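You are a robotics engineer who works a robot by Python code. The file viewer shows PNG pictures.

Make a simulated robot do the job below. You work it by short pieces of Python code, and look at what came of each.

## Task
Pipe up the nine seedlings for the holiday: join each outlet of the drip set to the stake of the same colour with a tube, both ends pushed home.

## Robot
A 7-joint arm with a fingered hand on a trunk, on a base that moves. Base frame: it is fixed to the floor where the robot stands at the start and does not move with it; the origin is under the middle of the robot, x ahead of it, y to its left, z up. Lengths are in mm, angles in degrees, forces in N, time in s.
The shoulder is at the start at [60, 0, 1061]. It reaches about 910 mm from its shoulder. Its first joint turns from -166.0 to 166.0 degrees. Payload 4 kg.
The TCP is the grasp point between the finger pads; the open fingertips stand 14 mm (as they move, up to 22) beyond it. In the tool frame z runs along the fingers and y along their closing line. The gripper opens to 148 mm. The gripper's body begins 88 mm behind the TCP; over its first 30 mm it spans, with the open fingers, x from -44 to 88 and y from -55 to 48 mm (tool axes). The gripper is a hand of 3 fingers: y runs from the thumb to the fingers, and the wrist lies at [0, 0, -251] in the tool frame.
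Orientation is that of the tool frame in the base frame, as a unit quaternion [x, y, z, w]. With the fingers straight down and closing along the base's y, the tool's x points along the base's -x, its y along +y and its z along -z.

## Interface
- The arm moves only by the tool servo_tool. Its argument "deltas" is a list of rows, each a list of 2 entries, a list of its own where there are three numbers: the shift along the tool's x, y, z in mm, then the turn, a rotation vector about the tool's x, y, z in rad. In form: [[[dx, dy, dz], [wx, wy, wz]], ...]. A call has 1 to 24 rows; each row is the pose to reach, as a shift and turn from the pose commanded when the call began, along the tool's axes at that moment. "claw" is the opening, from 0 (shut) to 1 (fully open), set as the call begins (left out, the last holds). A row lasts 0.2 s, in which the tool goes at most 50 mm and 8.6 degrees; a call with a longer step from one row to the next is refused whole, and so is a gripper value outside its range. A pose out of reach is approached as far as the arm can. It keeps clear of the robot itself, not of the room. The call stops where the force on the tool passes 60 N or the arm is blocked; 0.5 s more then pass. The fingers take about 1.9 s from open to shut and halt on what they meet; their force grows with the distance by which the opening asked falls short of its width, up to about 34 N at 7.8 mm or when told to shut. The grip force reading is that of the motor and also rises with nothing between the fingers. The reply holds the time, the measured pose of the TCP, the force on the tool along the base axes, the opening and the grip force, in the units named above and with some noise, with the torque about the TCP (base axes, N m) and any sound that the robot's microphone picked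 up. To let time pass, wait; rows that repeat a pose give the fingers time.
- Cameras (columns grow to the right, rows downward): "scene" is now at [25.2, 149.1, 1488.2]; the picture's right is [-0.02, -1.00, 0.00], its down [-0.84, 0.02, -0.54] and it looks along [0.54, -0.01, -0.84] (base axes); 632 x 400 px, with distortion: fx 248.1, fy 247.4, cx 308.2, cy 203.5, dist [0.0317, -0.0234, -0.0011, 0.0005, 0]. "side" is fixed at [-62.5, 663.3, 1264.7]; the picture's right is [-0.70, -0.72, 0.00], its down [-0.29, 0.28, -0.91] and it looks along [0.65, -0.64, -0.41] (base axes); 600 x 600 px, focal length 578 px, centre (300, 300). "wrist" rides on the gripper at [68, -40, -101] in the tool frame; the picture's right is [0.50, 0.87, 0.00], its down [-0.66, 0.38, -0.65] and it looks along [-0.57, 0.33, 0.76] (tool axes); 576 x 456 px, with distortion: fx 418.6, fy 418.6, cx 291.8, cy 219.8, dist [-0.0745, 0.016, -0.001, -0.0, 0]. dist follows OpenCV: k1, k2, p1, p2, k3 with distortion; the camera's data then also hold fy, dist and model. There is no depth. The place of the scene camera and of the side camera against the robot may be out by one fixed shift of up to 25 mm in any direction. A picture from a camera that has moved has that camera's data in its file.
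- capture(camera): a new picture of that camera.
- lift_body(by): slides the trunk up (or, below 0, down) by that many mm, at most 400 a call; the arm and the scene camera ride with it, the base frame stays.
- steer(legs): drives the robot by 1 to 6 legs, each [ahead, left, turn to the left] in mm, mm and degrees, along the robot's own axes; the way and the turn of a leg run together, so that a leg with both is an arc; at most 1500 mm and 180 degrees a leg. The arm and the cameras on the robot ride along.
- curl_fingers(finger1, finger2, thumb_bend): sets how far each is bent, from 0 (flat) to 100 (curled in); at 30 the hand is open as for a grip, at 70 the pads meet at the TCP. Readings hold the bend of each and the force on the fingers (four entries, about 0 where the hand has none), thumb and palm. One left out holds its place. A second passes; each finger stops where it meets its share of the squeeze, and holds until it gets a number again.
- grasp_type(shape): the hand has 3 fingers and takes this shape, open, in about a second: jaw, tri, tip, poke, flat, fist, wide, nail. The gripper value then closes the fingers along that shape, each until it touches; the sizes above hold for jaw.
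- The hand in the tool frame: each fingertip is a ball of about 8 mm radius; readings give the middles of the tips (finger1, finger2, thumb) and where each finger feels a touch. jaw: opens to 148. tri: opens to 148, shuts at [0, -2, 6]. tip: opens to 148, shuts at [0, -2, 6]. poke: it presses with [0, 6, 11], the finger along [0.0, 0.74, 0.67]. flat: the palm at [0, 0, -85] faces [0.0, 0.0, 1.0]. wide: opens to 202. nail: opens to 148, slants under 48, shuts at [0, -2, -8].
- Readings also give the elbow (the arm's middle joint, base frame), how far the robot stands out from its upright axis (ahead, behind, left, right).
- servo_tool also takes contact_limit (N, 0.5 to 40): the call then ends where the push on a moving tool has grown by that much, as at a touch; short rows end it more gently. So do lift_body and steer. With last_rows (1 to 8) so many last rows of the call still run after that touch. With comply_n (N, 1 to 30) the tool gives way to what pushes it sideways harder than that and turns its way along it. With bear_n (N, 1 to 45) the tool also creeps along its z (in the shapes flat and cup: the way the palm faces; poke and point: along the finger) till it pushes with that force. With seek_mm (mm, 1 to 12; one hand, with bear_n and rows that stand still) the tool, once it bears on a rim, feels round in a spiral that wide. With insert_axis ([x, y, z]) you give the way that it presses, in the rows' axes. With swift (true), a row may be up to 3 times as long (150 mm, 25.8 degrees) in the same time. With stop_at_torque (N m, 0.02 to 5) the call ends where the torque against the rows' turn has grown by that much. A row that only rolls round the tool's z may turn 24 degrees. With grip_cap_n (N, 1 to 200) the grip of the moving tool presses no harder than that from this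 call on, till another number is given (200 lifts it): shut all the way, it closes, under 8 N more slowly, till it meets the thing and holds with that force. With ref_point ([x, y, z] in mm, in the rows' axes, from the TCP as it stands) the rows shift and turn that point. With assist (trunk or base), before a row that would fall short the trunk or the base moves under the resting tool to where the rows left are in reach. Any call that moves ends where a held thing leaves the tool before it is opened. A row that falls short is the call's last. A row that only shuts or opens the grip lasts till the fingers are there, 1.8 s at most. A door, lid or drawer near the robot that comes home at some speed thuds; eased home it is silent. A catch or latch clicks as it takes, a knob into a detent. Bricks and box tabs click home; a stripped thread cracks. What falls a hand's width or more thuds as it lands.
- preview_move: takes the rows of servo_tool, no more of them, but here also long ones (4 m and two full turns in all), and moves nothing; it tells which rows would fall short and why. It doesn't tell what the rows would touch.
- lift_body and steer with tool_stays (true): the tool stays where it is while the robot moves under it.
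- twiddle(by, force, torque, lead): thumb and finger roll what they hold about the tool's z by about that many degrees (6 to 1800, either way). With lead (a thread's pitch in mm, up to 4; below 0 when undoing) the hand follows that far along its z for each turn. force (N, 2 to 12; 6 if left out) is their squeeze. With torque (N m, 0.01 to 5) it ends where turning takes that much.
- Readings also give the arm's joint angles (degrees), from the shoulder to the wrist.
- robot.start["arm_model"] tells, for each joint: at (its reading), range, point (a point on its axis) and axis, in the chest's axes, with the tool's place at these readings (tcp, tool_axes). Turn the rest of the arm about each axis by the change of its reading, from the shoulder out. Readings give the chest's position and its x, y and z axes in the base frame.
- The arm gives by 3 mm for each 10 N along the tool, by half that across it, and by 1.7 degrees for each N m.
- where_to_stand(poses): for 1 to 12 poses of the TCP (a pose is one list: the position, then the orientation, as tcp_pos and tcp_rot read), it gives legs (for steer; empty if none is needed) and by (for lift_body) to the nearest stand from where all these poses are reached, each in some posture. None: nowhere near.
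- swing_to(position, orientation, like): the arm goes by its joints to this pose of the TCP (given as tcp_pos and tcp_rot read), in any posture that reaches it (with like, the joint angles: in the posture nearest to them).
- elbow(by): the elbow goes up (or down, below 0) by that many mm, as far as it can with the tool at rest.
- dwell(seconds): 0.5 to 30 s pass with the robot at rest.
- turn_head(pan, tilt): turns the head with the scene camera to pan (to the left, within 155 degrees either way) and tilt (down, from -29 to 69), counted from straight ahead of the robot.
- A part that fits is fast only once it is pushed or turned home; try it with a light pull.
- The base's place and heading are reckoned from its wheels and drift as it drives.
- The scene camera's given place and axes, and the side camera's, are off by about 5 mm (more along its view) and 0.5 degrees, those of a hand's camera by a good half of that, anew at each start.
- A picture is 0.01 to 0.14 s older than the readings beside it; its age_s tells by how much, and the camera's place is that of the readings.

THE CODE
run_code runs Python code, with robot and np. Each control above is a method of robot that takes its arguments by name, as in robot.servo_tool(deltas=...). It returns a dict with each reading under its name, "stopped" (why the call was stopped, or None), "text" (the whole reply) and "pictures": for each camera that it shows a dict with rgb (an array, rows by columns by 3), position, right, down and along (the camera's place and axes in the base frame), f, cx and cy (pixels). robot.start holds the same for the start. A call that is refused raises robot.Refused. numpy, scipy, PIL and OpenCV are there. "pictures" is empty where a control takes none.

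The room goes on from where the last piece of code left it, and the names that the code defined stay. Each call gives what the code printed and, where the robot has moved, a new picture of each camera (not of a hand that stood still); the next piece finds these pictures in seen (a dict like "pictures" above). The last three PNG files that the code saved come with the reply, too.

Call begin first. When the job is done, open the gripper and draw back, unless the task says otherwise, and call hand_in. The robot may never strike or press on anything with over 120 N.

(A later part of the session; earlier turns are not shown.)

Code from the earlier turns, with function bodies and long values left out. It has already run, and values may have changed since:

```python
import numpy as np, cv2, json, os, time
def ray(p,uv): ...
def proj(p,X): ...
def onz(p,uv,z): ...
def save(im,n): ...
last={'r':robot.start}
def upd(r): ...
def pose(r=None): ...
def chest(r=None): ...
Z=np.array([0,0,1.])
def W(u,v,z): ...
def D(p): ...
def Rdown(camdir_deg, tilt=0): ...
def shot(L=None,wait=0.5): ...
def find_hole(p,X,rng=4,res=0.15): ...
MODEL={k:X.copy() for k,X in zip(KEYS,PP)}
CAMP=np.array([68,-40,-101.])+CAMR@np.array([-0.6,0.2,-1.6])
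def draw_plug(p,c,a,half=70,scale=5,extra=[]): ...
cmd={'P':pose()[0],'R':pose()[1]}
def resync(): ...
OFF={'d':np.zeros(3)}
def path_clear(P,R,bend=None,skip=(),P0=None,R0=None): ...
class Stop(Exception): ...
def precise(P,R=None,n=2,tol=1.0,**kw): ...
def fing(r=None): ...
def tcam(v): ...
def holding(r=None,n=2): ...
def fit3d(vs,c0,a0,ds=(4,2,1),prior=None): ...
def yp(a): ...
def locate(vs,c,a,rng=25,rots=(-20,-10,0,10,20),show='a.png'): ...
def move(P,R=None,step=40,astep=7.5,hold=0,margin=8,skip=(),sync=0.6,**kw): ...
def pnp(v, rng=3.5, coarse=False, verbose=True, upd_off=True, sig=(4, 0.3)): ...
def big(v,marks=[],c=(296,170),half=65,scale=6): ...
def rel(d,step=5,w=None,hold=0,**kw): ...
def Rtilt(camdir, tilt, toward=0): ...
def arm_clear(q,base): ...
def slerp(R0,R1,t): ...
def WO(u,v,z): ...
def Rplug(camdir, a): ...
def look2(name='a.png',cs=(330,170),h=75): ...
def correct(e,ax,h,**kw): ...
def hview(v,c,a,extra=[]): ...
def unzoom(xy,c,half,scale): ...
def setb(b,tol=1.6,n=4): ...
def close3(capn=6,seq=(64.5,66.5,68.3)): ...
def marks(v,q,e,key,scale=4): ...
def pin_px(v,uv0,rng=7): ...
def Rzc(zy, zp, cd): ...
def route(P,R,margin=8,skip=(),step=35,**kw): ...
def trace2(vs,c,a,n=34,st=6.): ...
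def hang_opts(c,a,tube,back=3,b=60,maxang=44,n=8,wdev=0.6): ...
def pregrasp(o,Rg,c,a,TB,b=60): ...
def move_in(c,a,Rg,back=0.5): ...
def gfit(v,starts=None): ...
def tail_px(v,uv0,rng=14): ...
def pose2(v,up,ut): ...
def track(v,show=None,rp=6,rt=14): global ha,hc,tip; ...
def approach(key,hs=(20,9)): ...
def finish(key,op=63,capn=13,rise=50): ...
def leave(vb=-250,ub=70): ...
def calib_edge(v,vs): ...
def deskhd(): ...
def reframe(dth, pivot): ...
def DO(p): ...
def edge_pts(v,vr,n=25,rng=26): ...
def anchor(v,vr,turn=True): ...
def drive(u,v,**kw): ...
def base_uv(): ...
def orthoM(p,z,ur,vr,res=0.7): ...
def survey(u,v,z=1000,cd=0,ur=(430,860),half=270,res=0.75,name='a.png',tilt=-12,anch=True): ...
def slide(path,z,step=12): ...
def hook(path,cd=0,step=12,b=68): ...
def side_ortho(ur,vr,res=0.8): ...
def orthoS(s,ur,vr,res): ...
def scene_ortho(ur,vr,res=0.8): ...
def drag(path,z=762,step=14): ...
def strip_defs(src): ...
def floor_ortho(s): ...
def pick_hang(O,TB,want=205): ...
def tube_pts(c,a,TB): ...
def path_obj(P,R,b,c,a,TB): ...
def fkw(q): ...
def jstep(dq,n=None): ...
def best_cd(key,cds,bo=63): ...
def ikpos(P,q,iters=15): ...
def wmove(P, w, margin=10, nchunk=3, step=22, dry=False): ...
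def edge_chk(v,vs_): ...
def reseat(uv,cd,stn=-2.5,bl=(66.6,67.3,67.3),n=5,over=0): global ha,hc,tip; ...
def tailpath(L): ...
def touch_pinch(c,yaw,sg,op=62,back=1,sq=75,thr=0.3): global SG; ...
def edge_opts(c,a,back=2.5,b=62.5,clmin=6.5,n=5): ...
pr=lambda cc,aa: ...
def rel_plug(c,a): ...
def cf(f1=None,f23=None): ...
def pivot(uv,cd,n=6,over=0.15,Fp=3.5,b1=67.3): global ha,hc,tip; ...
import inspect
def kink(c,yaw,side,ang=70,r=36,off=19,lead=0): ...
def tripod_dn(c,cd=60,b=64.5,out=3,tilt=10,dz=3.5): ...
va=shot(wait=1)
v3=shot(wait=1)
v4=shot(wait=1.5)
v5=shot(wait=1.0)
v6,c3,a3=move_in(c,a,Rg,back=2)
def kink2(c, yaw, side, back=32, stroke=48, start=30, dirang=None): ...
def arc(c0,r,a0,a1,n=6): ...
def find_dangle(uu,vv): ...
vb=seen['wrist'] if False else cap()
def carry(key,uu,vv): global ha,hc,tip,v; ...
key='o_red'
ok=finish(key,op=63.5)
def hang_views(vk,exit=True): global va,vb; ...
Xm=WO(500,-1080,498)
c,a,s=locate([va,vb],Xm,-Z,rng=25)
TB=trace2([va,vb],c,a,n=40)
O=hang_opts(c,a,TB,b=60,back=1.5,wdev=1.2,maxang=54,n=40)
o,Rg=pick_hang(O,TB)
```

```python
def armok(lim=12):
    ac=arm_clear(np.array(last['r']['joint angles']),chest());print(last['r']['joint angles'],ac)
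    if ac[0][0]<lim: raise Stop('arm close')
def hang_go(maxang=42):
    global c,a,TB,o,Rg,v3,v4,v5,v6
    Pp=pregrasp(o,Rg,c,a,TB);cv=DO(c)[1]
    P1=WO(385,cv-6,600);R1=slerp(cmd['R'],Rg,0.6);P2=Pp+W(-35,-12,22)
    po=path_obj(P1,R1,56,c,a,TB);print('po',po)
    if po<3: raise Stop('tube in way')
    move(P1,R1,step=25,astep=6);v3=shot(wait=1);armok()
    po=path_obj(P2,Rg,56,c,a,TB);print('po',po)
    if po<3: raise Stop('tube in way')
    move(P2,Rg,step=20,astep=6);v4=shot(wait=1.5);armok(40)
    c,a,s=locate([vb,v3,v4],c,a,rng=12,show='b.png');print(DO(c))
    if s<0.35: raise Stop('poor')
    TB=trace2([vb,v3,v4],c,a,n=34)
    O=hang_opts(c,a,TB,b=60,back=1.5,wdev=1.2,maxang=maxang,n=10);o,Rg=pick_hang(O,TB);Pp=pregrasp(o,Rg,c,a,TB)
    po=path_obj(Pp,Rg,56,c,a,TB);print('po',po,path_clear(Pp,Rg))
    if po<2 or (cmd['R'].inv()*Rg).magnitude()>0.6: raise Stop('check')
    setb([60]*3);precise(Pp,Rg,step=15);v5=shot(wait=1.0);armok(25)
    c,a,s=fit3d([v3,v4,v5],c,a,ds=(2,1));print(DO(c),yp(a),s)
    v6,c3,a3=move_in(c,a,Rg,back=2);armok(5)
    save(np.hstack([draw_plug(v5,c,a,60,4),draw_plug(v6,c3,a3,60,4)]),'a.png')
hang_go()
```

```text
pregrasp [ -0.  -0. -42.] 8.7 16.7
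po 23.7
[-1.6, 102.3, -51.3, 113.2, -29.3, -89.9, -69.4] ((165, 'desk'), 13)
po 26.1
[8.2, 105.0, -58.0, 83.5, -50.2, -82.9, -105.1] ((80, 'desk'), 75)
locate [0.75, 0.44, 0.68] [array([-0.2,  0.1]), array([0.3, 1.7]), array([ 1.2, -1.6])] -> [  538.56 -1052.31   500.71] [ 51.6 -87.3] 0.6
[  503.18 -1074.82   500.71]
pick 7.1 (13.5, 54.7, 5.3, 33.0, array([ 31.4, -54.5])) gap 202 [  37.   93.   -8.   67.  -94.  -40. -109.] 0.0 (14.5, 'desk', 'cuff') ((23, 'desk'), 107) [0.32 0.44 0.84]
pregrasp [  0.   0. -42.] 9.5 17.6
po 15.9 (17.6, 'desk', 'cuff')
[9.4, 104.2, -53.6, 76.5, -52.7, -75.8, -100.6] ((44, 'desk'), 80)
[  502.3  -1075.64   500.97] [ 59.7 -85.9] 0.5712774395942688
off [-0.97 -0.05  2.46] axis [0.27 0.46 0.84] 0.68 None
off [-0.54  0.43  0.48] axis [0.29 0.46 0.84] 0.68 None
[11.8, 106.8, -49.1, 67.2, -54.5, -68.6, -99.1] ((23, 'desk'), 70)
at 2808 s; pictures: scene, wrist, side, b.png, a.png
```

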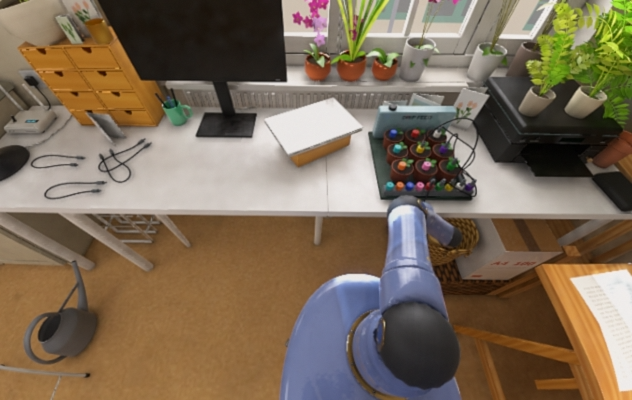

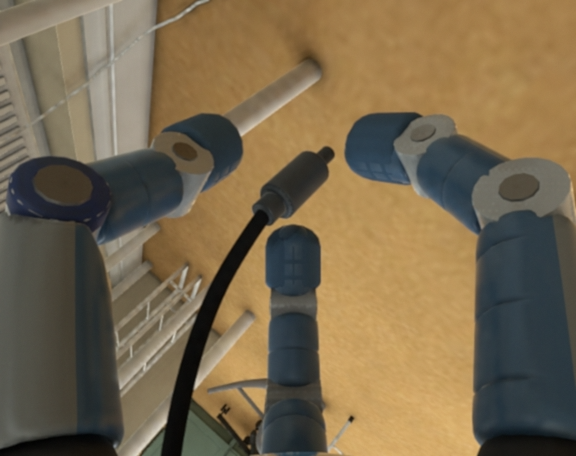

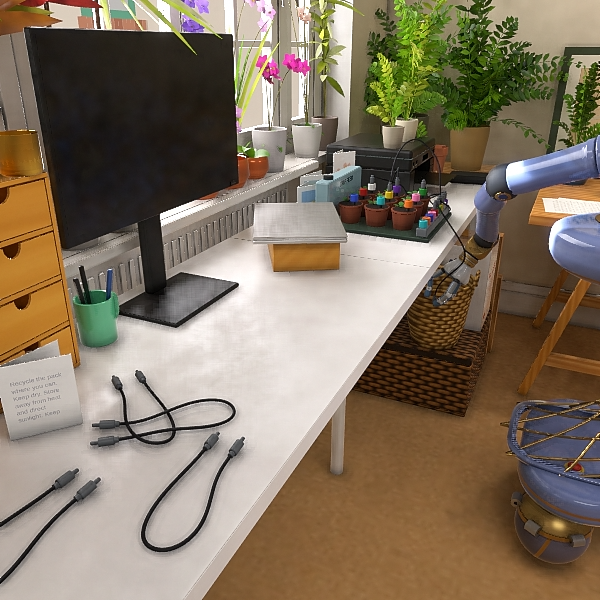

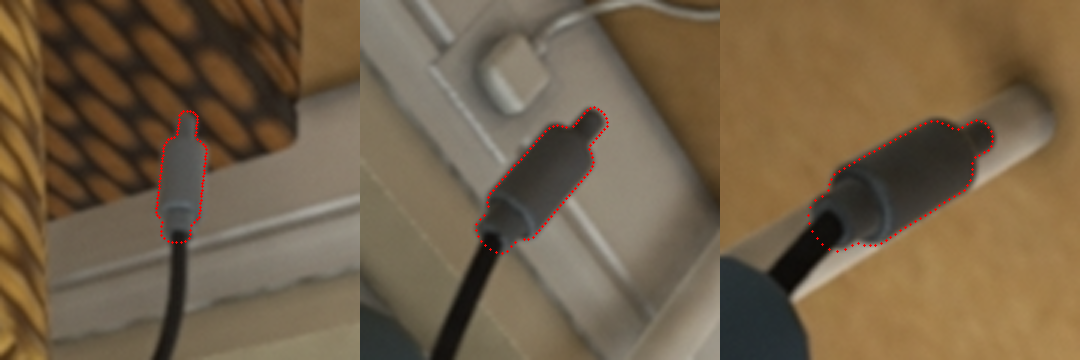

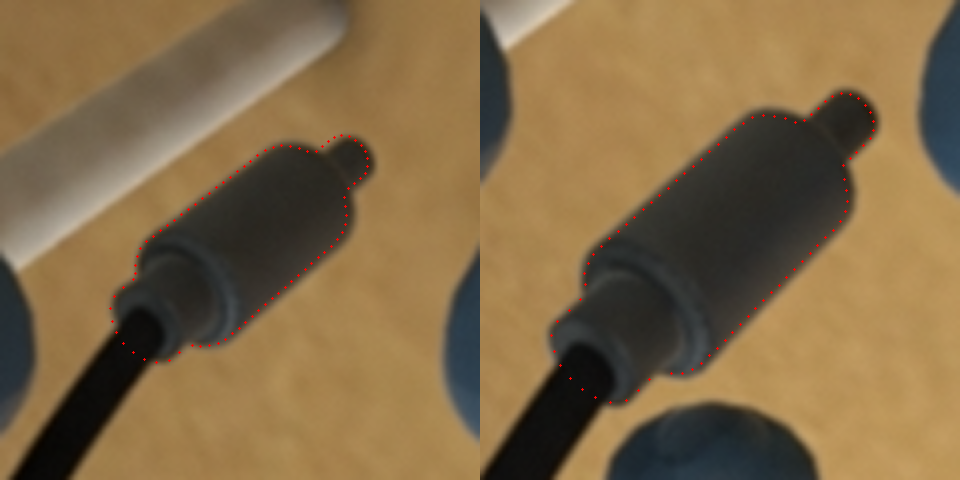

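```python
ST3=[(np.array([0,0,8.]),np.array([0.1,0.25,0.96])),(np.array([0,0,8.]),np.array([0,0,1.])),(np.array([0,1,8.]),np.array([0.19,0.49,0.85]))]
close3();v=shot()
hc,ha,s=gfit(v,ST3);save(draw_plug(tcam(v),hc,ha,60,4),'a.png')
if not holding(n=3): raise Stop('grip')
cv=DO(c)[1]
move(WO(400,cv-10,575),cmd['R'],step=15);fing()
move(WO(375,cv,620),slerp(cmd['R'],Rzc(-28,-66,-10),0.6),step=15,astep=5);fing();print(last['r']['joint angles'])
wmove(WO(370,cv-20,800),[0,20,-55],dry=True)
```

```text
bend [68.0, 67.0, 68.0] tips [[11.3, 6.3, 5.7], [-11.6, 8.2, 6.0], [-0.7, -13.3, 6.3]] touch [[6.0, 3.2, 8.2], [-6.9, 3.6, 5.3], [-1.3, -6.8, 5.6]] ff [3.8, 4.8, 0.0, 0.0, 4.5, 0.1] F [-0.3, -0.9, 0.1] gf 4.1
hc [-0.79  0.31  8.85] ha [0.29 0.19 0.94] tilt 20 s 0.43 stations [ 1.7 -4.3 -4.6] d [13.8 13.  11.6]
  bend [68.0, 67.0, 68.0] tips [[10.0, 5.9, 6.7], [-12.2, 6.8, 6.5], [-1.0, -13.2, 5.5]] touch [[5.3, 3.0, 7.8], [-7.6, 4.2, 4.9], [-1.2, -7.0, 5.1]] ff [3.9, 4.8, 0.0, 0.0, 5.2, 0.0] F [-0.4, 0.5, 0.1] gf 4.5
  bend [68.0, 67.0, 68.0] tips [[10.3, 5.8, 6.5], [-12.4, 5.9, 6.7], [-0.5, -11.5, 6.2]] touch [[5.1, 2.6, 7.6], [-7.2, 2.7, 4.6], [-1.1, -7.0, 5.9]] ff [3.1, 4.5, 0.1, 0.0, 5.1, 0.0] F [-0.4, -0.1, 0.3] gf 4.5
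[9.3, 79.1, -35.7, 120.0, -39.9, -63.5, -71.6]
[  1.  63. -33. 128. -27. -36. -66.] (40.5, 'desk', 'f1_0') [-41.9 -62.1] ((183, 'desk'), 48)
[ -5.  51. -33. 126. -13.  -8. -61.] (37.0, 'desk', 'f1_0') [-72.9 -62.2] ((202, 'desk'), 112)
[ -6.  44. -37. 118.   0.  20. -55.] (54.1, 'desk', 'f1_1') [-100.6  -65.2] ((223, 'pots'), 196)
at 2818 s; pictures: scene, wrist, side, a.png
```

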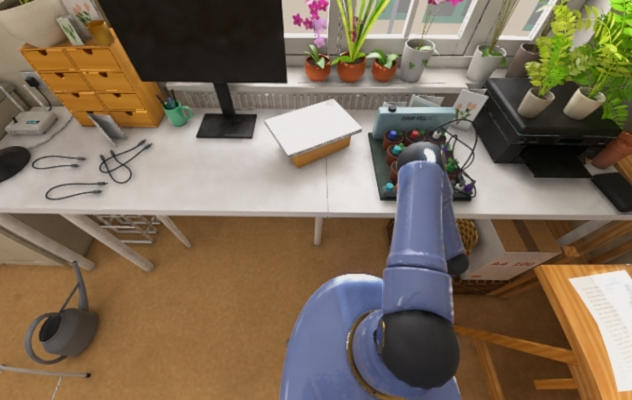

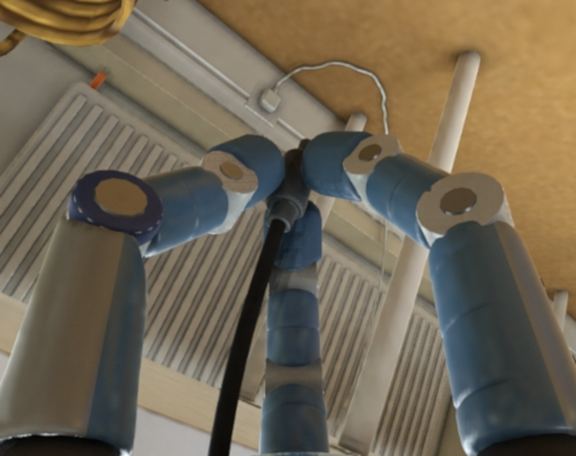

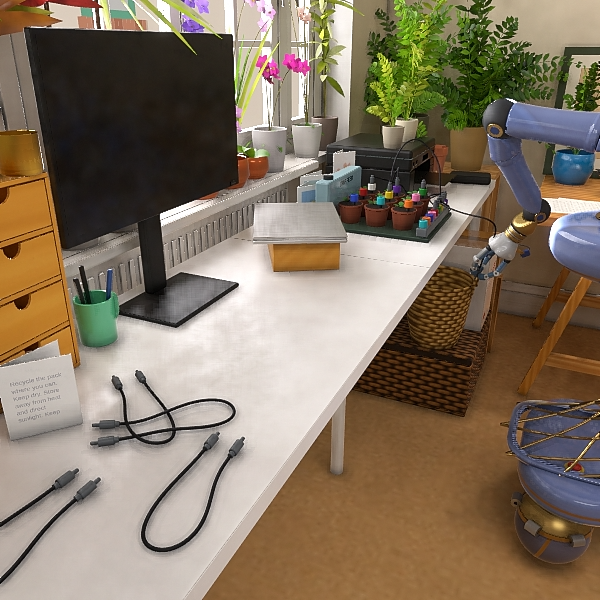

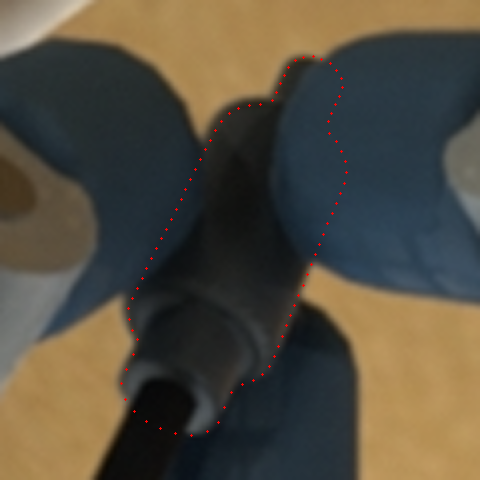

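```python
wmove(WO(370,cv-20,800),[0,20,-55]);fing()
move(WO(400,cv-30,900),Rdown(-30),step=20);upd(robot.elbow(by=150));resync();fing();print(last['r']['joint angles'])
v=shot();hc,ha,s=gfit(v,[(hc,ha)]+ST3[:2]);save(draw_plug(tcam(v),hc,ha,60,4),'a.png');look2('b.png')
```

```text
[-2.8, 64.8, -36.9, 128.3, -30.1, -37.8, -60.1] [  372. -1082.   680.] [-41.8 -62.2] None
[-11.1, 54.2, -38.4, 127.1, -21.2, -9.6, -50.2] [  371. -1088.   740.] [-74.3 -60. ] None
[-7.8, 44.8, -35.8, 117.3, -13.1, 20.8, -44.0] [  370. -1098.   802.] [-102.1  -60.8] None
  bend [68.0, 67.0, 68.0] tips [[11.6, 5.9, 6.4], [-10.9, 6.1, 6.1], [-0.5, -11.5, 6.2]] touch [[4.3, 2.5, 7.8], [-6.9, 3.5, 5.4], [-1.2, -5.1, 6.0]] ff [3.0, 4.9, 0.1, 0.0, 4.5, 0.1] F [0.5, 0.3, -0.5] gf 4.1
  bend [68.0, 67.0, 68.0] tips [[10.5, 5.8, 5.6], [-10.6, 6.0, 5.5], [-0.5, -11.5, 6.2]] touch [[4.9, 2.7, 6.8], [-7.3, 3.4, 6.8], [-0.5, -6.4, 5.4]] ff [4.5, 5.2, 0.0, 0.1, 4.9, 0.1] F [0.0, 0.3, 0.3] gf 4.9
[25.9, 30.5, -12.5, 100.7, 7.9, 49.7, -72.0]
hc [ 0.34 -0.63  7.94] ha [0.14 0.07 0.99] tilt 9 s 0.43 stations [-0.5 -3.4 -2.6] d [12.2 12.6 10.7]
at 2830 s; pictures: scene, wrist, side, a.png, b.png
```

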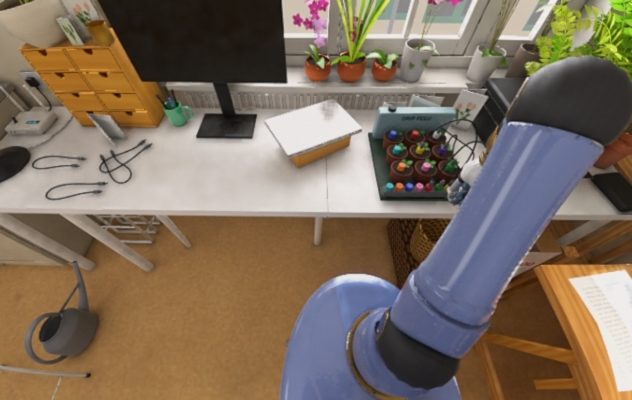

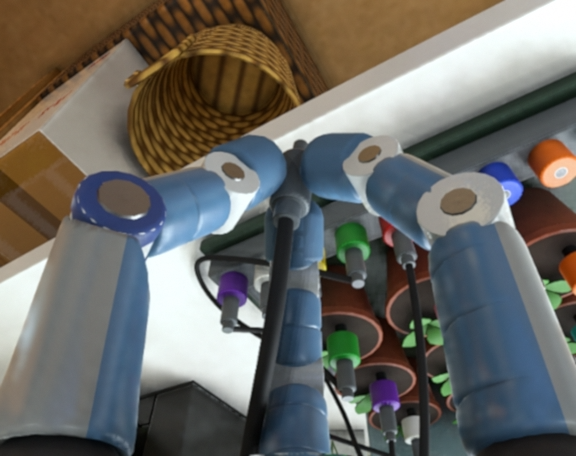

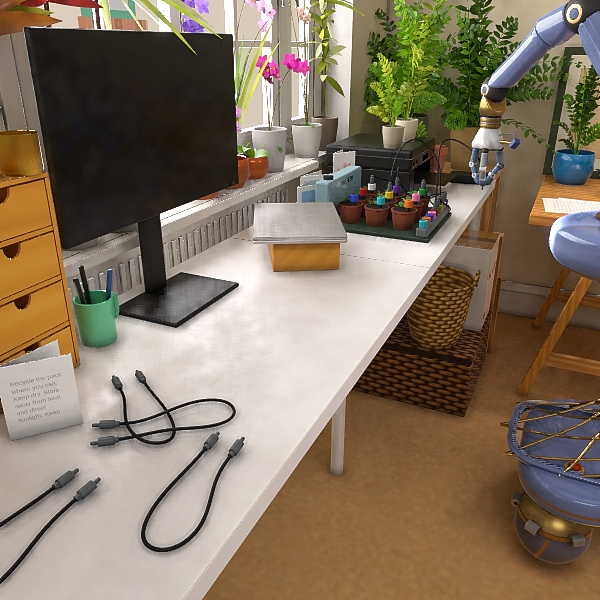

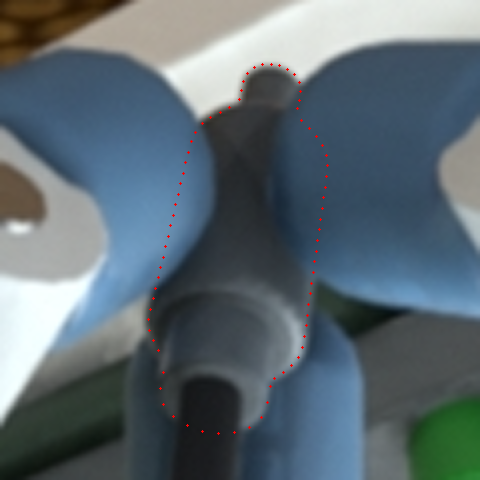

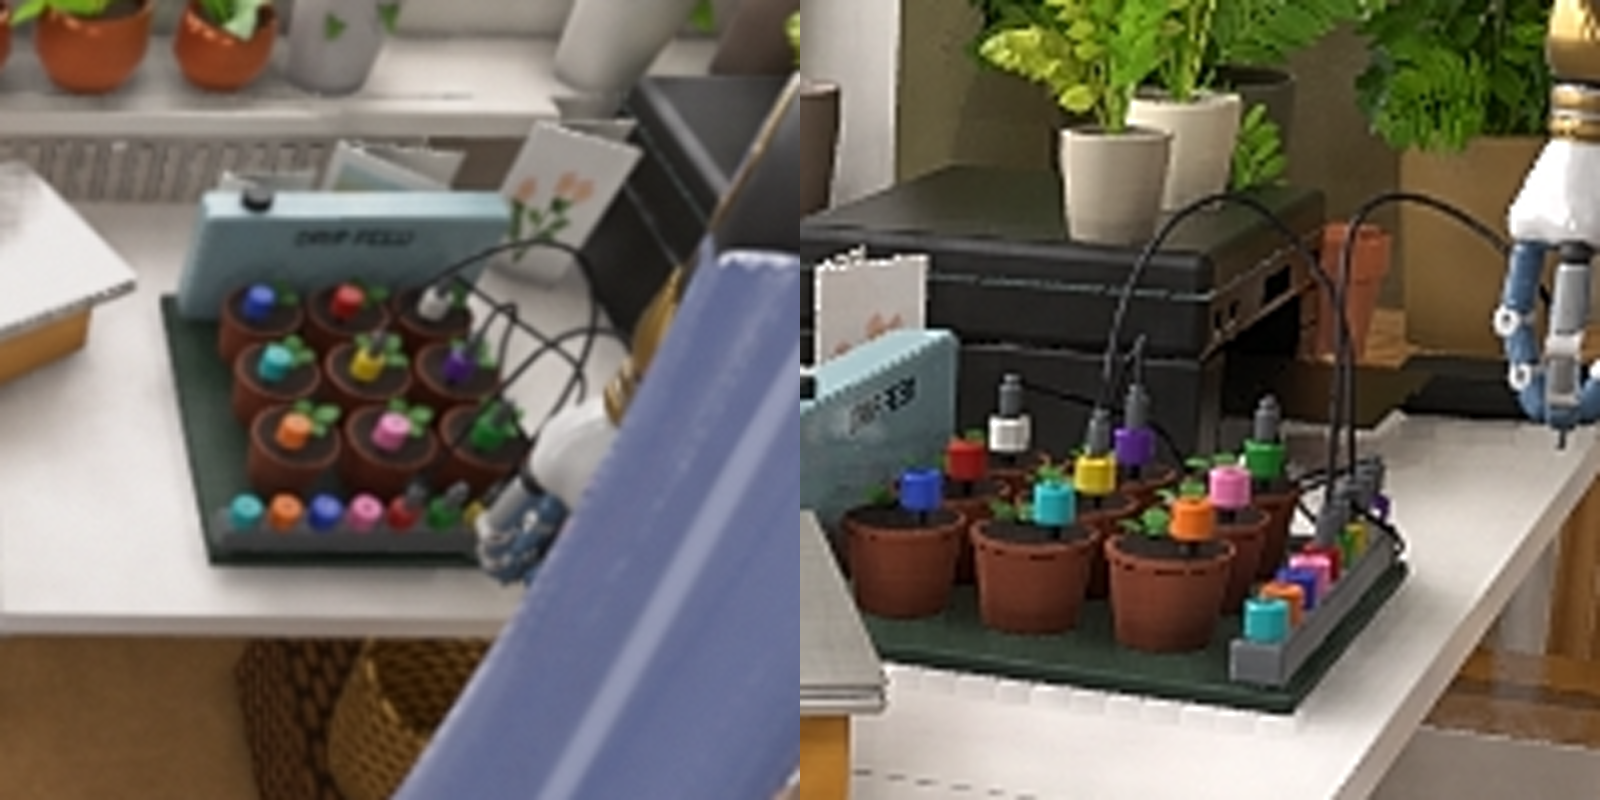

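```python
key='s_red'
move(WO(440,-1120,960),Rdown(-20),step=20)
drive(130,-885,tool_stays=True);fing();print(base_uv(),DO(pose()[0]),last['r']['joint angles'])
tip=hc+21.5*ha
best_cd(key,range(-150,1,15),bo=61)
```

```text
base [ 159.39 -857.54] 17.0 None
  bend [68.0, 67.0, 68.0] tips [[9.7, 5.6, 5.5], [-10.6, 6.0, 5.5], [-0.5, -11.5, 6.2]] touch [[4.6, 2.8, 7.1], [-7.1, 3.2, 6.3], [-1.3, -5.9, 6.3]] ff [4.4, 5.1, 0.0, 0.0, 5.0, 0.0] F [0.0, 0.0, -0.2] gf 3.9
[ 124.01 -880.05] [  436.65 -1117.02   959.9 ] [30.6, 6.7, -12.9, 123.4, 2.2, 50.3, -85.0]
-150 [(13.4, 'tank', 'f0_0'), (28.1, 'pots', 'f0_2')] (9.7, 'tank', 'f0_0') [16. 11. 85. 67.] 0.0
-135 [(8.4, 'tank', 'f0_0'), (28.1, 'pots', 'f0_2')] (4.3, 'tank', 'f0_0') [15.  8. 85. 54.] 0.0
-120 [(6.6, 'tank', 'f0_0'), (28.1, 'pots', 'f0_2')] (2.4, 'tank', 'f0_0') [14.  5. 83. 40.] 0.0
-105 [(8.2, 'tank', 'f0_0'), (28.1, 'pots', 'f0_2')] (4.2, 'tank', 'f0_0') [13.  2. 80. 27.] 0.0
-90 [(13.1, 'tank', 'f0_0'), (28.1, 'pots', 'f0_2')] (9.4, 'tank', 'f0_0') [13.  0. 77. 13.] 0.0
-75 [(21.0, 'tank', 'f0_0'), (28.1, 'pots', 'f0_2')] (17.9, 'tank', 'f0_0') [12. -2. 72. -0.] 0.0
-60 [(28.1, 'pots', 'f0_2'), (31.4, 'tank', 'f0_0')] (26.3, 'pots', 'f0_2') [ 12.  -4.  68. -14.] 0.0
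-45 [(26.4, 'tank', 'f1_0'), (28.1, 'pots', 'f0_2')] (24.1, 'tank', 'f1_0') [ 12.  -5.  63. -28.] 0.0
-30 [(21.8, 'tank', 'f1_0'), (28.1, 'pots', 'f0_2')] (19.1, 'tank', 'f1_0') [ 13.  -6.  59. -42.] 0.0
-15 [(19.6, 'tank', 'f1_0'), (28.1, 'pots', 'f0_2')] (16.8, 'tank', 'f1_0') [ 14.  -6.  55. -57.] 0.0
0 [(20.0, 'tank', 'f1_0'), (28.1, 'pots', 'f0_2')] (17.0, 'tank', 'f1_0') [ 15.  -6.  52. -73.] 0.0
at 2836 s; pictures: scene, wrist, side
```

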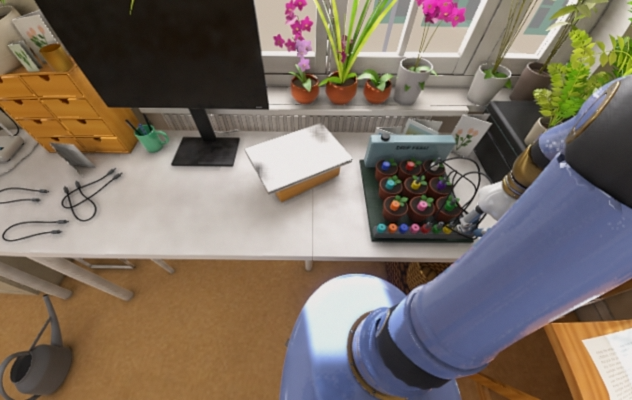

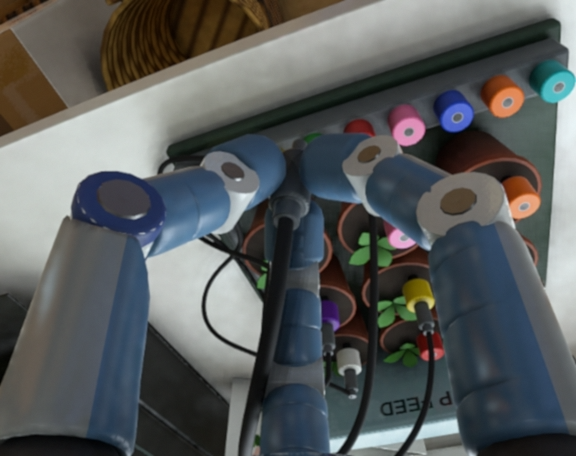

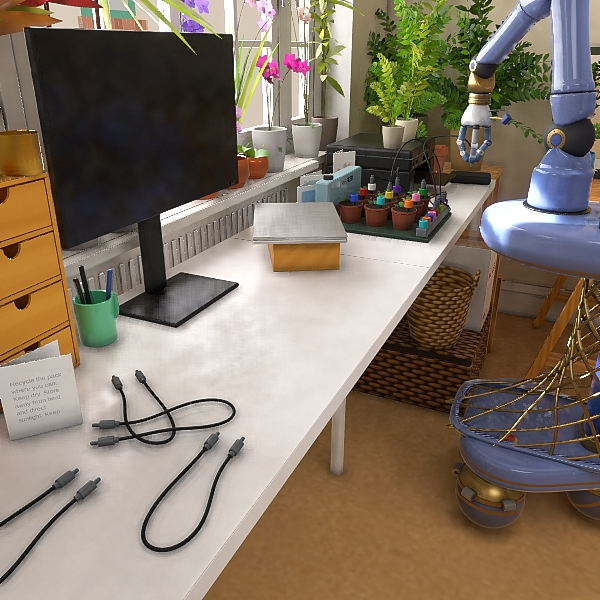

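```python
for (u_,v_,z_,cd_) in [(470,-1025,965,-10),(560,-970,960,-30),(680,-980,945,-55),(745,-1040,925,-70)]:
    route(WO(u_,v_,z_),Rplug(cd_,ha),step=18);print(last['r']['contact_force'],last['r']['finger forces'],last['r']['joint angles'])
v=shot();q,n=pnp(v);print(D(OFF['d']))
hc,ha,s=gfit(v,[(hc,ha)]);tip=hc+21.5*ha;track(v,show='a.png');look2('b.png')
```

```text
[0.5, -0.1, -0.3] [4.6, 5.1, 0.0, 0.1, 5.0, 0.0] [18.7, -2.1, -2.9, 133.5, -9.0, 42.5, -65.6]
[0.9, 0.3, -0.5] [4.6, 5.1, 0.0, 0.1, 4.8, 0.0] [9.4, 11.2, 2.5, 117.6, -12.0, 50.6, -29.4]
[-0.6, 0.9, -0.6] [4.5, 5.2, 0.0, 0.0, 5.0, 0.0] [5.9, 32.8, -1.2, 87.3, -8.5, 62.3, -8.4]
[0.9, 0.2, 0.0] [4.5, 5.3, 0.1, 0.0, 5.0, 0.0] [9.9, 49.9, -4.4, 59.8, -4.8, 73.8, -1.4]
pnp: no holes
[35.37 22.51  0.  ]
hc [-0.95 -1.04  9.  ] ha [0.13 0.17 0.98] tilt 13 s 0.33 stations [-0.9 -3.5 -4.5] d [13.  12.   9.9]
track 0.41 0.62 hc [-1.01  0.09 13.7 ] ha [0.02 0.17 0.98] d [12.8 11.9 10.1] st [-7.  -7.2 -9.4]
at 2849 s; pictures: scene, wrist, side, a.png, b.png
```

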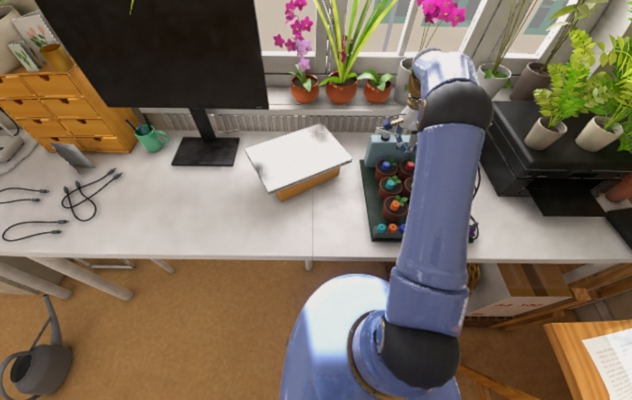

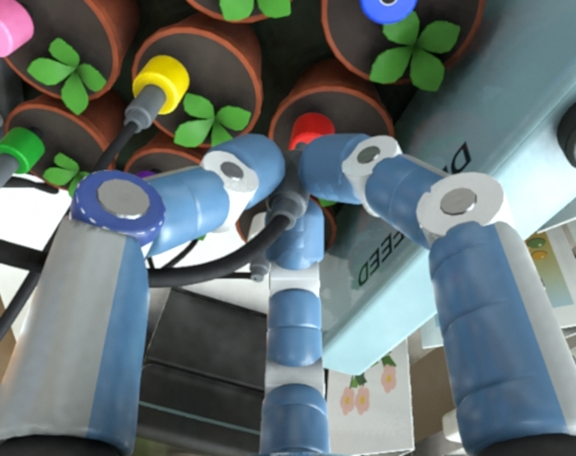

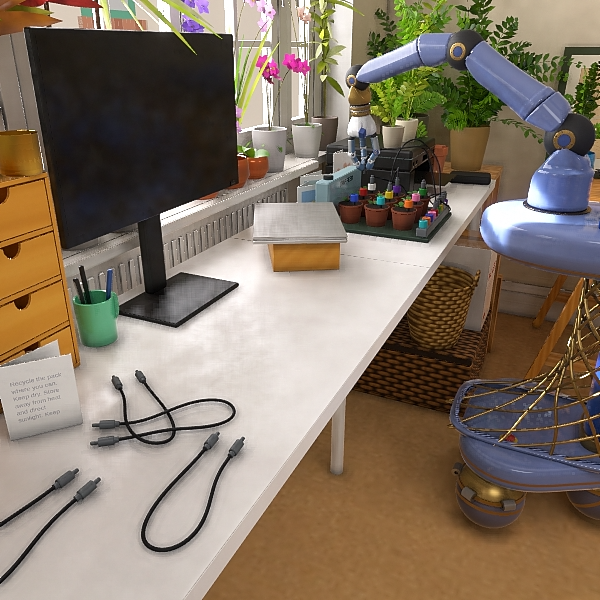

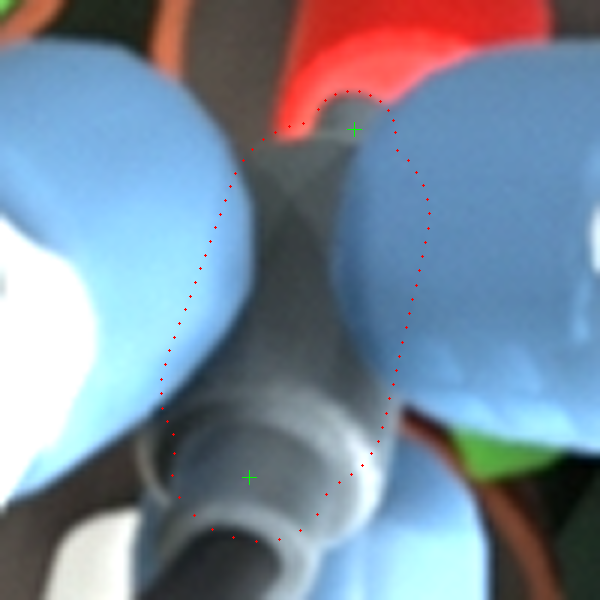

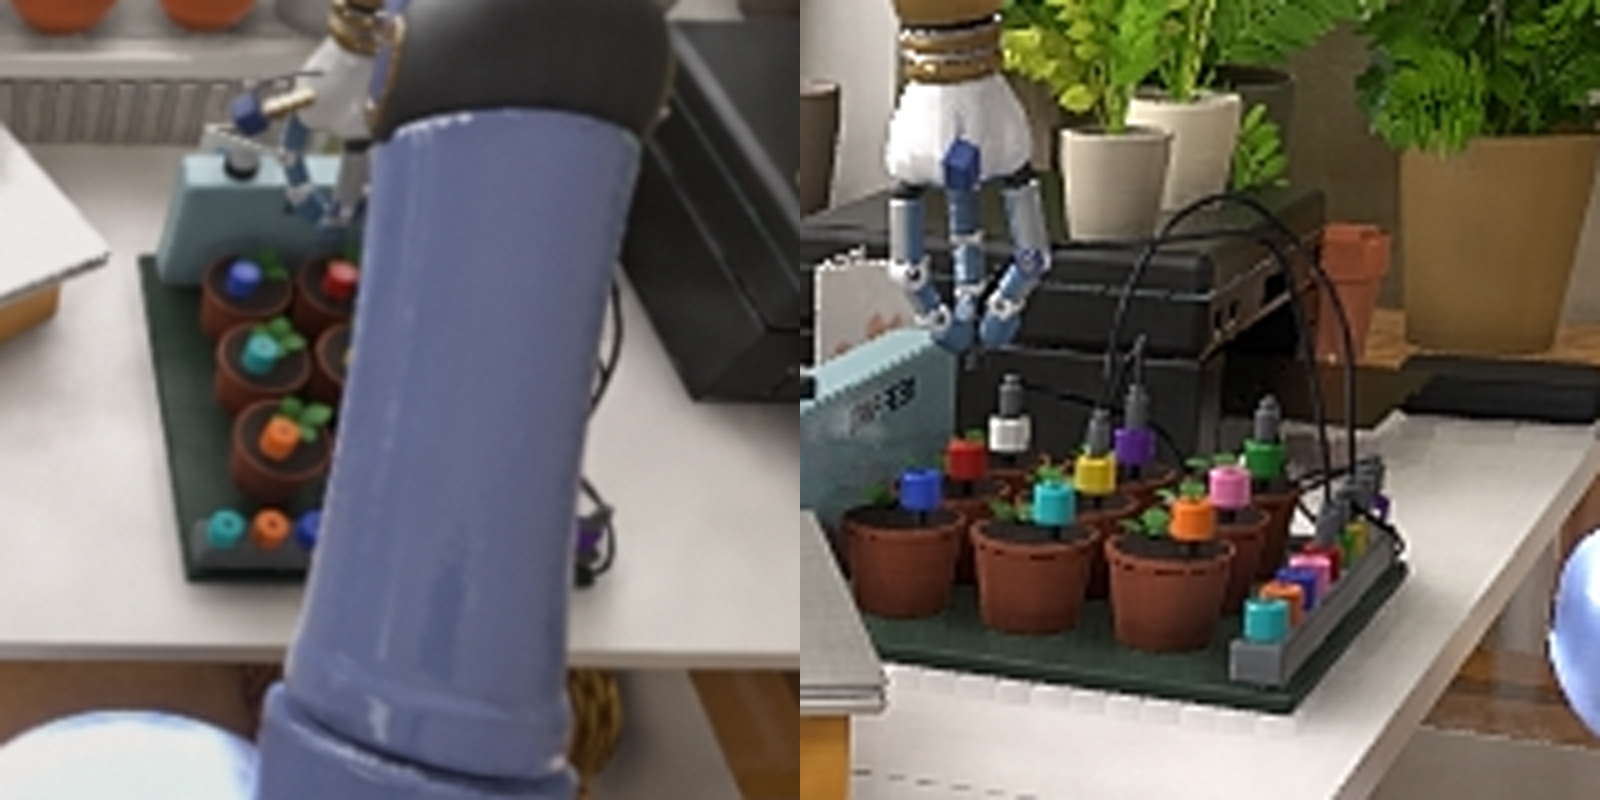

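```python
hc,ha,s=gfit(v,[(np.array([0,-0.6,8.]),np.array([0.14,0.12,0.98])),(np.array([0,0,8.]),np.array([0.2,0.2,0.96]))]);tip=hc+21.5*ha
Rr=Rplug(-70,ha);route(MODEL[key]+OFF['d']+Z*36-Rr.apply(tip),Rr,step=10)
v=shot();q,n=pnp(v,rng=7);print(D(OFF['d']),list(q.get('det',{})))
hc,ha,s=gfit(v,[(hc,ha)]);save(hview(v,hc,ha),'a.png');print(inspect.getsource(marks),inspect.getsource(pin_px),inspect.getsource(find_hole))
```

```text
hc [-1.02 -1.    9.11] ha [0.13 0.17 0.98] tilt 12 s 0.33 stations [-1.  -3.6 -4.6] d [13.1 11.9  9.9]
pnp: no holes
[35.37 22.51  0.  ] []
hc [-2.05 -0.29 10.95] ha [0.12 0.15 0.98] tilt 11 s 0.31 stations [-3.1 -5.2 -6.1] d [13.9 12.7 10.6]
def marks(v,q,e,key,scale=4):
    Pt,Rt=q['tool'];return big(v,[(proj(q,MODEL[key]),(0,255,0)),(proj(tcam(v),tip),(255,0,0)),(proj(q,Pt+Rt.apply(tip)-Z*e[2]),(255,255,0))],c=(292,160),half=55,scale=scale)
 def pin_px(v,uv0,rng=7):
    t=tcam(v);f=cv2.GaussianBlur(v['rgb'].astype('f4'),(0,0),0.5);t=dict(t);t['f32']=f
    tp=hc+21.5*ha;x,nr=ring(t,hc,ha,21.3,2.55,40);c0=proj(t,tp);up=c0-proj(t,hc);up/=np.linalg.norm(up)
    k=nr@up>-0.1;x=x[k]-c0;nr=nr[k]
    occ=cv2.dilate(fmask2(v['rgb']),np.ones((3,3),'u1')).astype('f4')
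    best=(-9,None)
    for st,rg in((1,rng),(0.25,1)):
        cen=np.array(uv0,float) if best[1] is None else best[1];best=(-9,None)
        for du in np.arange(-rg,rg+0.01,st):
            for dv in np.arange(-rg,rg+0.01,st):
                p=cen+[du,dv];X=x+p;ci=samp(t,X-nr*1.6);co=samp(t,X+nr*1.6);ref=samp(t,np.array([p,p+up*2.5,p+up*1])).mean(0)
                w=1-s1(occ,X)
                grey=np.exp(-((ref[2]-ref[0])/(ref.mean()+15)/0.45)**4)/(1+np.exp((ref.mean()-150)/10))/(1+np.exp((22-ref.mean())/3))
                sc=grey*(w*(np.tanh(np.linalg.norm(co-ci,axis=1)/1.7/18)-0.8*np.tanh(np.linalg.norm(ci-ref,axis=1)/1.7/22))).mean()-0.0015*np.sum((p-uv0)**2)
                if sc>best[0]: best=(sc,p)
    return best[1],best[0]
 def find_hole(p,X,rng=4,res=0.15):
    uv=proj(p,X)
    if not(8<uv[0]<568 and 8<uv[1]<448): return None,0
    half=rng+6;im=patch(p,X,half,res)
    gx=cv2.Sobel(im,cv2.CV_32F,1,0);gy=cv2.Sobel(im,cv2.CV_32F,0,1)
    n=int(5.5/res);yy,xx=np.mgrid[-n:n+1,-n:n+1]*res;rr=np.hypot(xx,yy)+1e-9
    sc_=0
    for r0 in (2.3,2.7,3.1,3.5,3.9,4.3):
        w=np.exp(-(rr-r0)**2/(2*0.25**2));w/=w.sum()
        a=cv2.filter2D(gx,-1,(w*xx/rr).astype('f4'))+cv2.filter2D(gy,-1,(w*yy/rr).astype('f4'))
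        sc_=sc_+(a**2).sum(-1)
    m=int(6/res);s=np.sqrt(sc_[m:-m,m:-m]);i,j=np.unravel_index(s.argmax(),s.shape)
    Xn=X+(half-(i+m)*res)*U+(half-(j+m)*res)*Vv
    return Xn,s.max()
at 2852 s; pictures: scene, wrist, side, a.png
```

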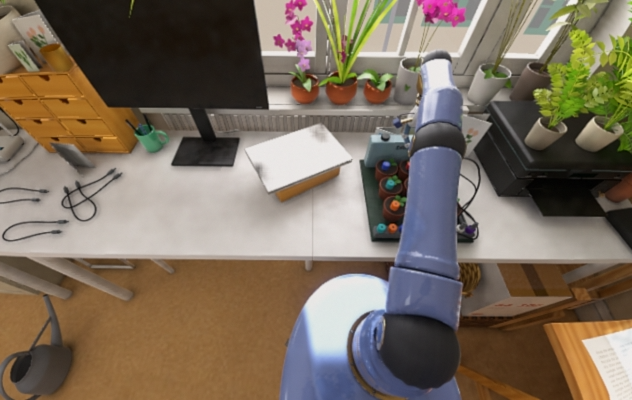

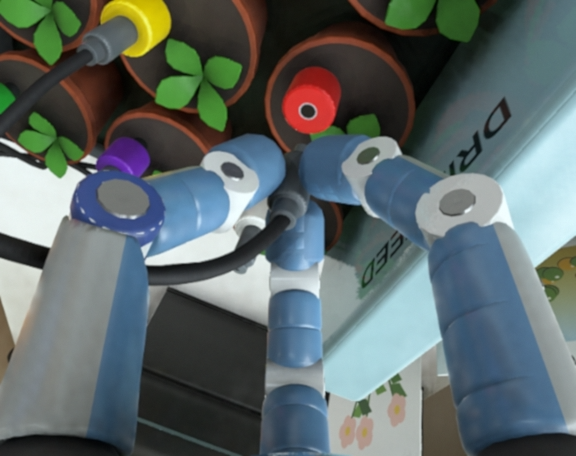

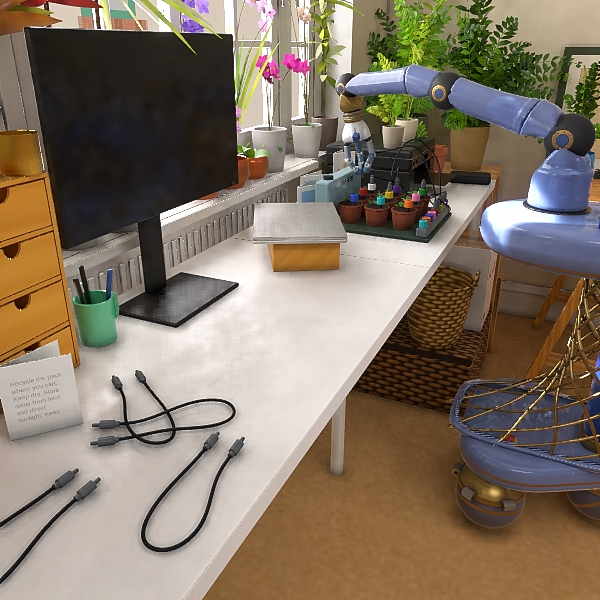

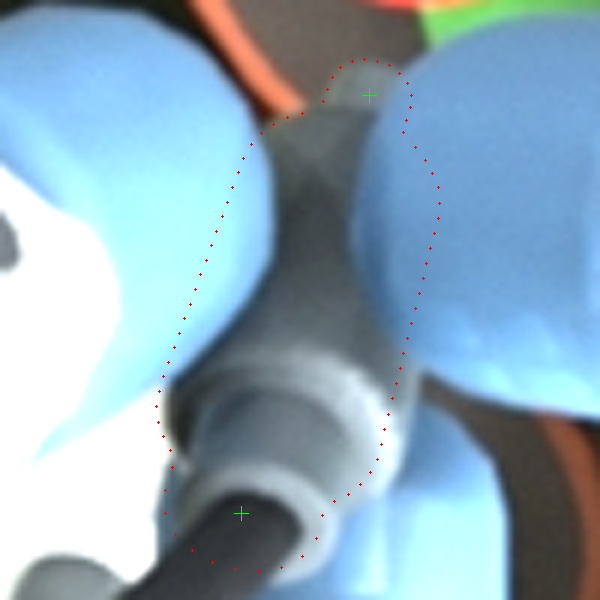

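```python
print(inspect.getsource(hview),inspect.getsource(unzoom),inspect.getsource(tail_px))
Xh=onz(v,(308,111),MODEL[key][2]);Xh,s=find_hole(v,Xh,3);print(D(Xh-MODEL[key]),s,D(OFF['d']))
```

```text
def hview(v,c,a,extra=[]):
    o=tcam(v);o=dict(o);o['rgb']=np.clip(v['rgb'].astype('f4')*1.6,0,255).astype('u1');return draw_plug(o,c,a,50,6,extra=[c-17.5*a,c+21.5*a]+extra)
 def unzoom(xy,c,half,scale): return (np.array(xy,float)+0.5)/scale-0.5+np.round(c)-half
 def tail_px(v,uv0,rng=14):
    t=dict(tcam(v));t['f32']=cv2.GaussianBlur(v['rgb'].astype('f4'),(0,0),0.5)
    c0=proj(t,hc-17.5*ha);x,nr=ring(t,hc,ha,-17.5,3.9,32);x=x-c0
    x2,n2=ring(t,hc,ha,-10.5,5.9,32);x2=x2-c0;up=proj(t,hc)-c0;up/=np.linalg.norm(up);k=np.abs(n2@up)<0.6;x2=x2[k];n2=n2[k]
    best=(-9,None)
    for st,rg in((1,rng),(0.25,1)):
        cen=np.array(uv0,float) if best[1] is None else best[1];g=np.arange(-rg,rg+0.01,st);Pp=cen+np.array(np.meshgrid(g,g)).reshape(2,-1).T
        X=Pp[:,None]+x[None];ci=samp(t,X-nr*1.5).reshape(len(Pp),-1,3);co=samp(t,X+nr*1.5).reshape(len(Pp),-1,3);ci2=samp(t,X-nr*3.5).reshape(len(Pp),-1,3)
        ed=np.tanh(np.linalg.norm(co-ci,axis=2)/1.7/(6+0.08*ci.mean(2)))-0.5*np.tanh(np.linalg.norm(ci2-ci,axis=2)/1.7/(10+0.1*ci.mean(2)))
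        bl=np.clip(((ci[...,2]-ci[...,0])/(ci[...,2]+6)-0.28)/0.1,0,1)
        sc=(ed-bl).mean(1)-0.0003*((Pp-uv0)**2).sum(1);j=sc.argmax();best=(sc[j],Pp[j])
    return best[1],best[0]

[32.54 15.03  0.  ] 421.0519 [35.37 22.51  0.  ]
at 2852 s; pictures: none, as the robot has not moved
```

```python
OFF['d']=np.r_[(Xh-MODEL[key])[:2],0]
cc=proj(tcam(v),hc);up=unzoom((368,97),cc,50,6);ut=unzoom((257,526),cc,50,6)
cost,hc,ha,d=pose2(v,up,ut);print(hc,ha,d);tip=hc+21.5*ha
def measH(key,rng=3):
    global tip
    v=shot();Xh,s=find_hole(v,MODEL[key]+OFF['d'],rng)
    if s>100: OFF['d']=np.r_[(Xh-MODEL[key])[:2],0]
    t=tcam(v);up,sp=pin_px(v,proj(t,tip),3)
    if sp>0.3: d=ray(t,up);tip=CAMP+d/d[2]*(tip-CAMP)[2]
    P,R=pose(v['state']);e=P+R.apply(tip)-MODEL[key]-OFF['d'];ax=R.apply(ha)
    print('  pin-hole',D(e),'tilt',np.degrees(D(ax)[:2]).round(1),'hole',round(float(s)),'pin',round(sp,2),last['r'].get('mean force'))
    im=big(v,[(proj(v,MODEL[key]+OFF['d']),(0,255,0)),(proj(t,tip),(255,0,0))],c=(292,160),half=55,scale=3)
    return v,e,ax,im
def approach2(key,hs=(22,12),depth=1.0):
    v,e,ax,im=measH(key);ims=[]
    for h in hs:
        correct(e,ax,h);v,e,ax,im=measH(key);ims.append(im)
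    P,R=pose();dr=R.apply(tip-CAMP);dr=dr/-dr[2];zt=pose()[0][2]-e[2]
    rel(-dr*4-e,step=2);v=shot();ims.append(big(v,c=(292,160),half=55,scale=3))
    P,R=pose();e=P+R.apply(tip)-MODEL[key]-OFF['d'];print('e',D(e),'want',D(-dr*4))
    r=rel(dr*depth-e,step=1,contact_limit=2.2);print('ray',r['stopped'] and 'touch',round(pose()[0][2]-zt,1))
    r=rel(-Z*3,step=1,contact_limit=2.5);v=shot();print('depth',round(pose()[0][2]-zt,1),r['stopped'] and 'touch',last['r'].get('mean force'))
    ims.append(big(v,c=(292,160),half=55,scale=3));save(np.hstack(ims),'a.png');fing()
approach2(key)
```

```text
[-1.9   0.1  10.36] [0.12 0.12 0.99] [13.44 12.53 11.21]
  pin-hole [ 2.35  4.53 35.12] tilt [-3.2 -0.3] hole 363 pin 0.26 [0.21, 0.01, -0.24]
  pin-hole [-1.33  1.11 22.2 ] tilt [-0.1  0.1] hole 408 pin 0.33 [-0.29, 0.17, -0.39]
  pin-hole [ 0.76 -1.44 10.83] tilt [-0.1  0.1] hole 413 pin 0.38 [-0.21, -0.34, -0.03]
e [-0.13  2.09  4.93] want [-0.42  2.7   4.  ]
ray None -0.3
depth -2.5 None [0.1, -0.51, 2.47]
  bend [69.0, 67.0, 67.0] tips [[9.7, 5.3, 4.8], [-10.9, 6.4, 6.5], [-0.2, -13.2, 5.5]] touch [[4.1, 1.8, 5.6], [-6.8, 2.3, 5.6], [-1.3, -6.9, 5.0]] ff [5.7, 6.7, 0.1, 0.1, 6.3, 0.0] F [0.4, -1.1, 1.8] gf 6.0
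at 2869 s; pictures: scene, wrist, side, a.png
```

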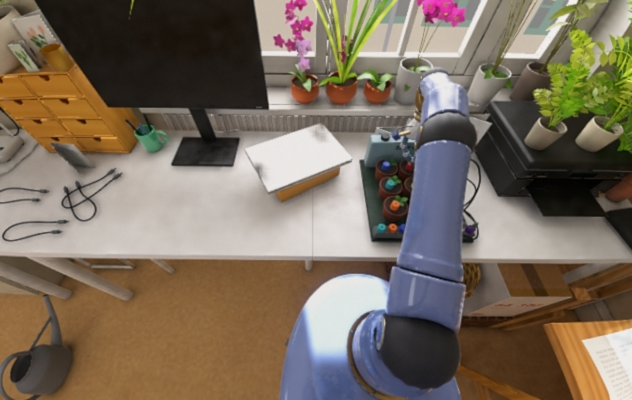

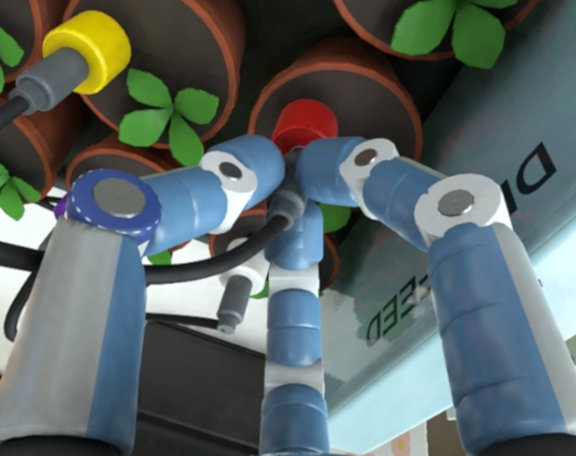

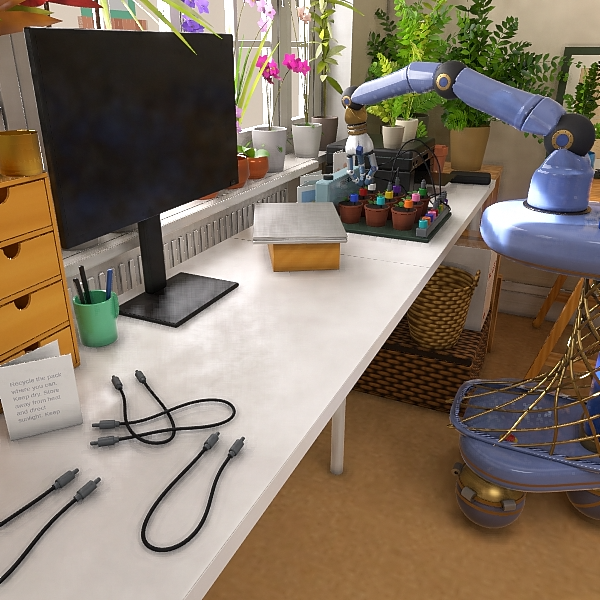

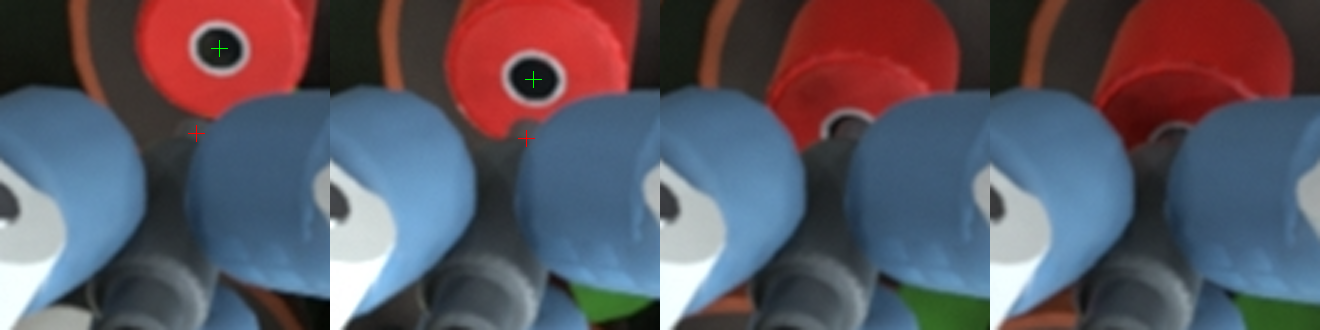

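```python
ok=finish(key,op=62,rise=30);print(ok,last['r']['contact_force'])
```

```text
2.0 dz 0.7 F [ 0.4 -0.4  4.4] [11.9, 13.2] 13.4 [70.0, 67.0, 68.0]  
3.5 dz 4.4 F [-0.2  0.6  6. ] [12.6, 13.1] 13.7 [70.0, 68.0, 68.0]  
5.0 dz 4.5 F [0.2 0.7 7.3] [13.0, 13.6] 14.0 [70.0, 68.0, 68.0]  
6.5 dz 4.3 F [-1.2 -0.   8.8] [12.6, 14.0] 14.4 [70.0, 68.0, 67.0]  
8.0 dz 7.1 F [-0.7 -0.8 10.3] [12.9, 14.5] 14.7 [70.0, 68.0, 67.0]  
  >> ['heard: snap']
9.5 dz 8.5 F [ 0.2 -0.6  7.8] [13.0, 14.6] 14.1 [70.0, 68.0, 67.0] SNAP 
11.0 dz 8.2 F [-0.1  0.8  8. ] [13.3, 13.9] 14.6 [70.0, 68.0, 67.0] SNAP 
12.5 dz 9.8 F [ 1.8 -0.1 11.3] [14.1, 15.1] 14.1 [70.0, 68.0, 67.0] SNAP 
14.0 dz 10.0 F [ 2.4 -0.9 12.8] [14.4, 15.5] 14.2 [70.0, 68.0, 67.0] SNAP 
15.5 dz 10.2 F [ 2.2 -0.9 14.8] [14.9, 16.1] 14.5 [70.0, 68.0, 67.0] SNAP 
F [0.53, -0.27, 0.79]
rise None
True [0.6, 0.5, -0.2]
at 2884 s; pictures: scene, wrist, side, a.png
```

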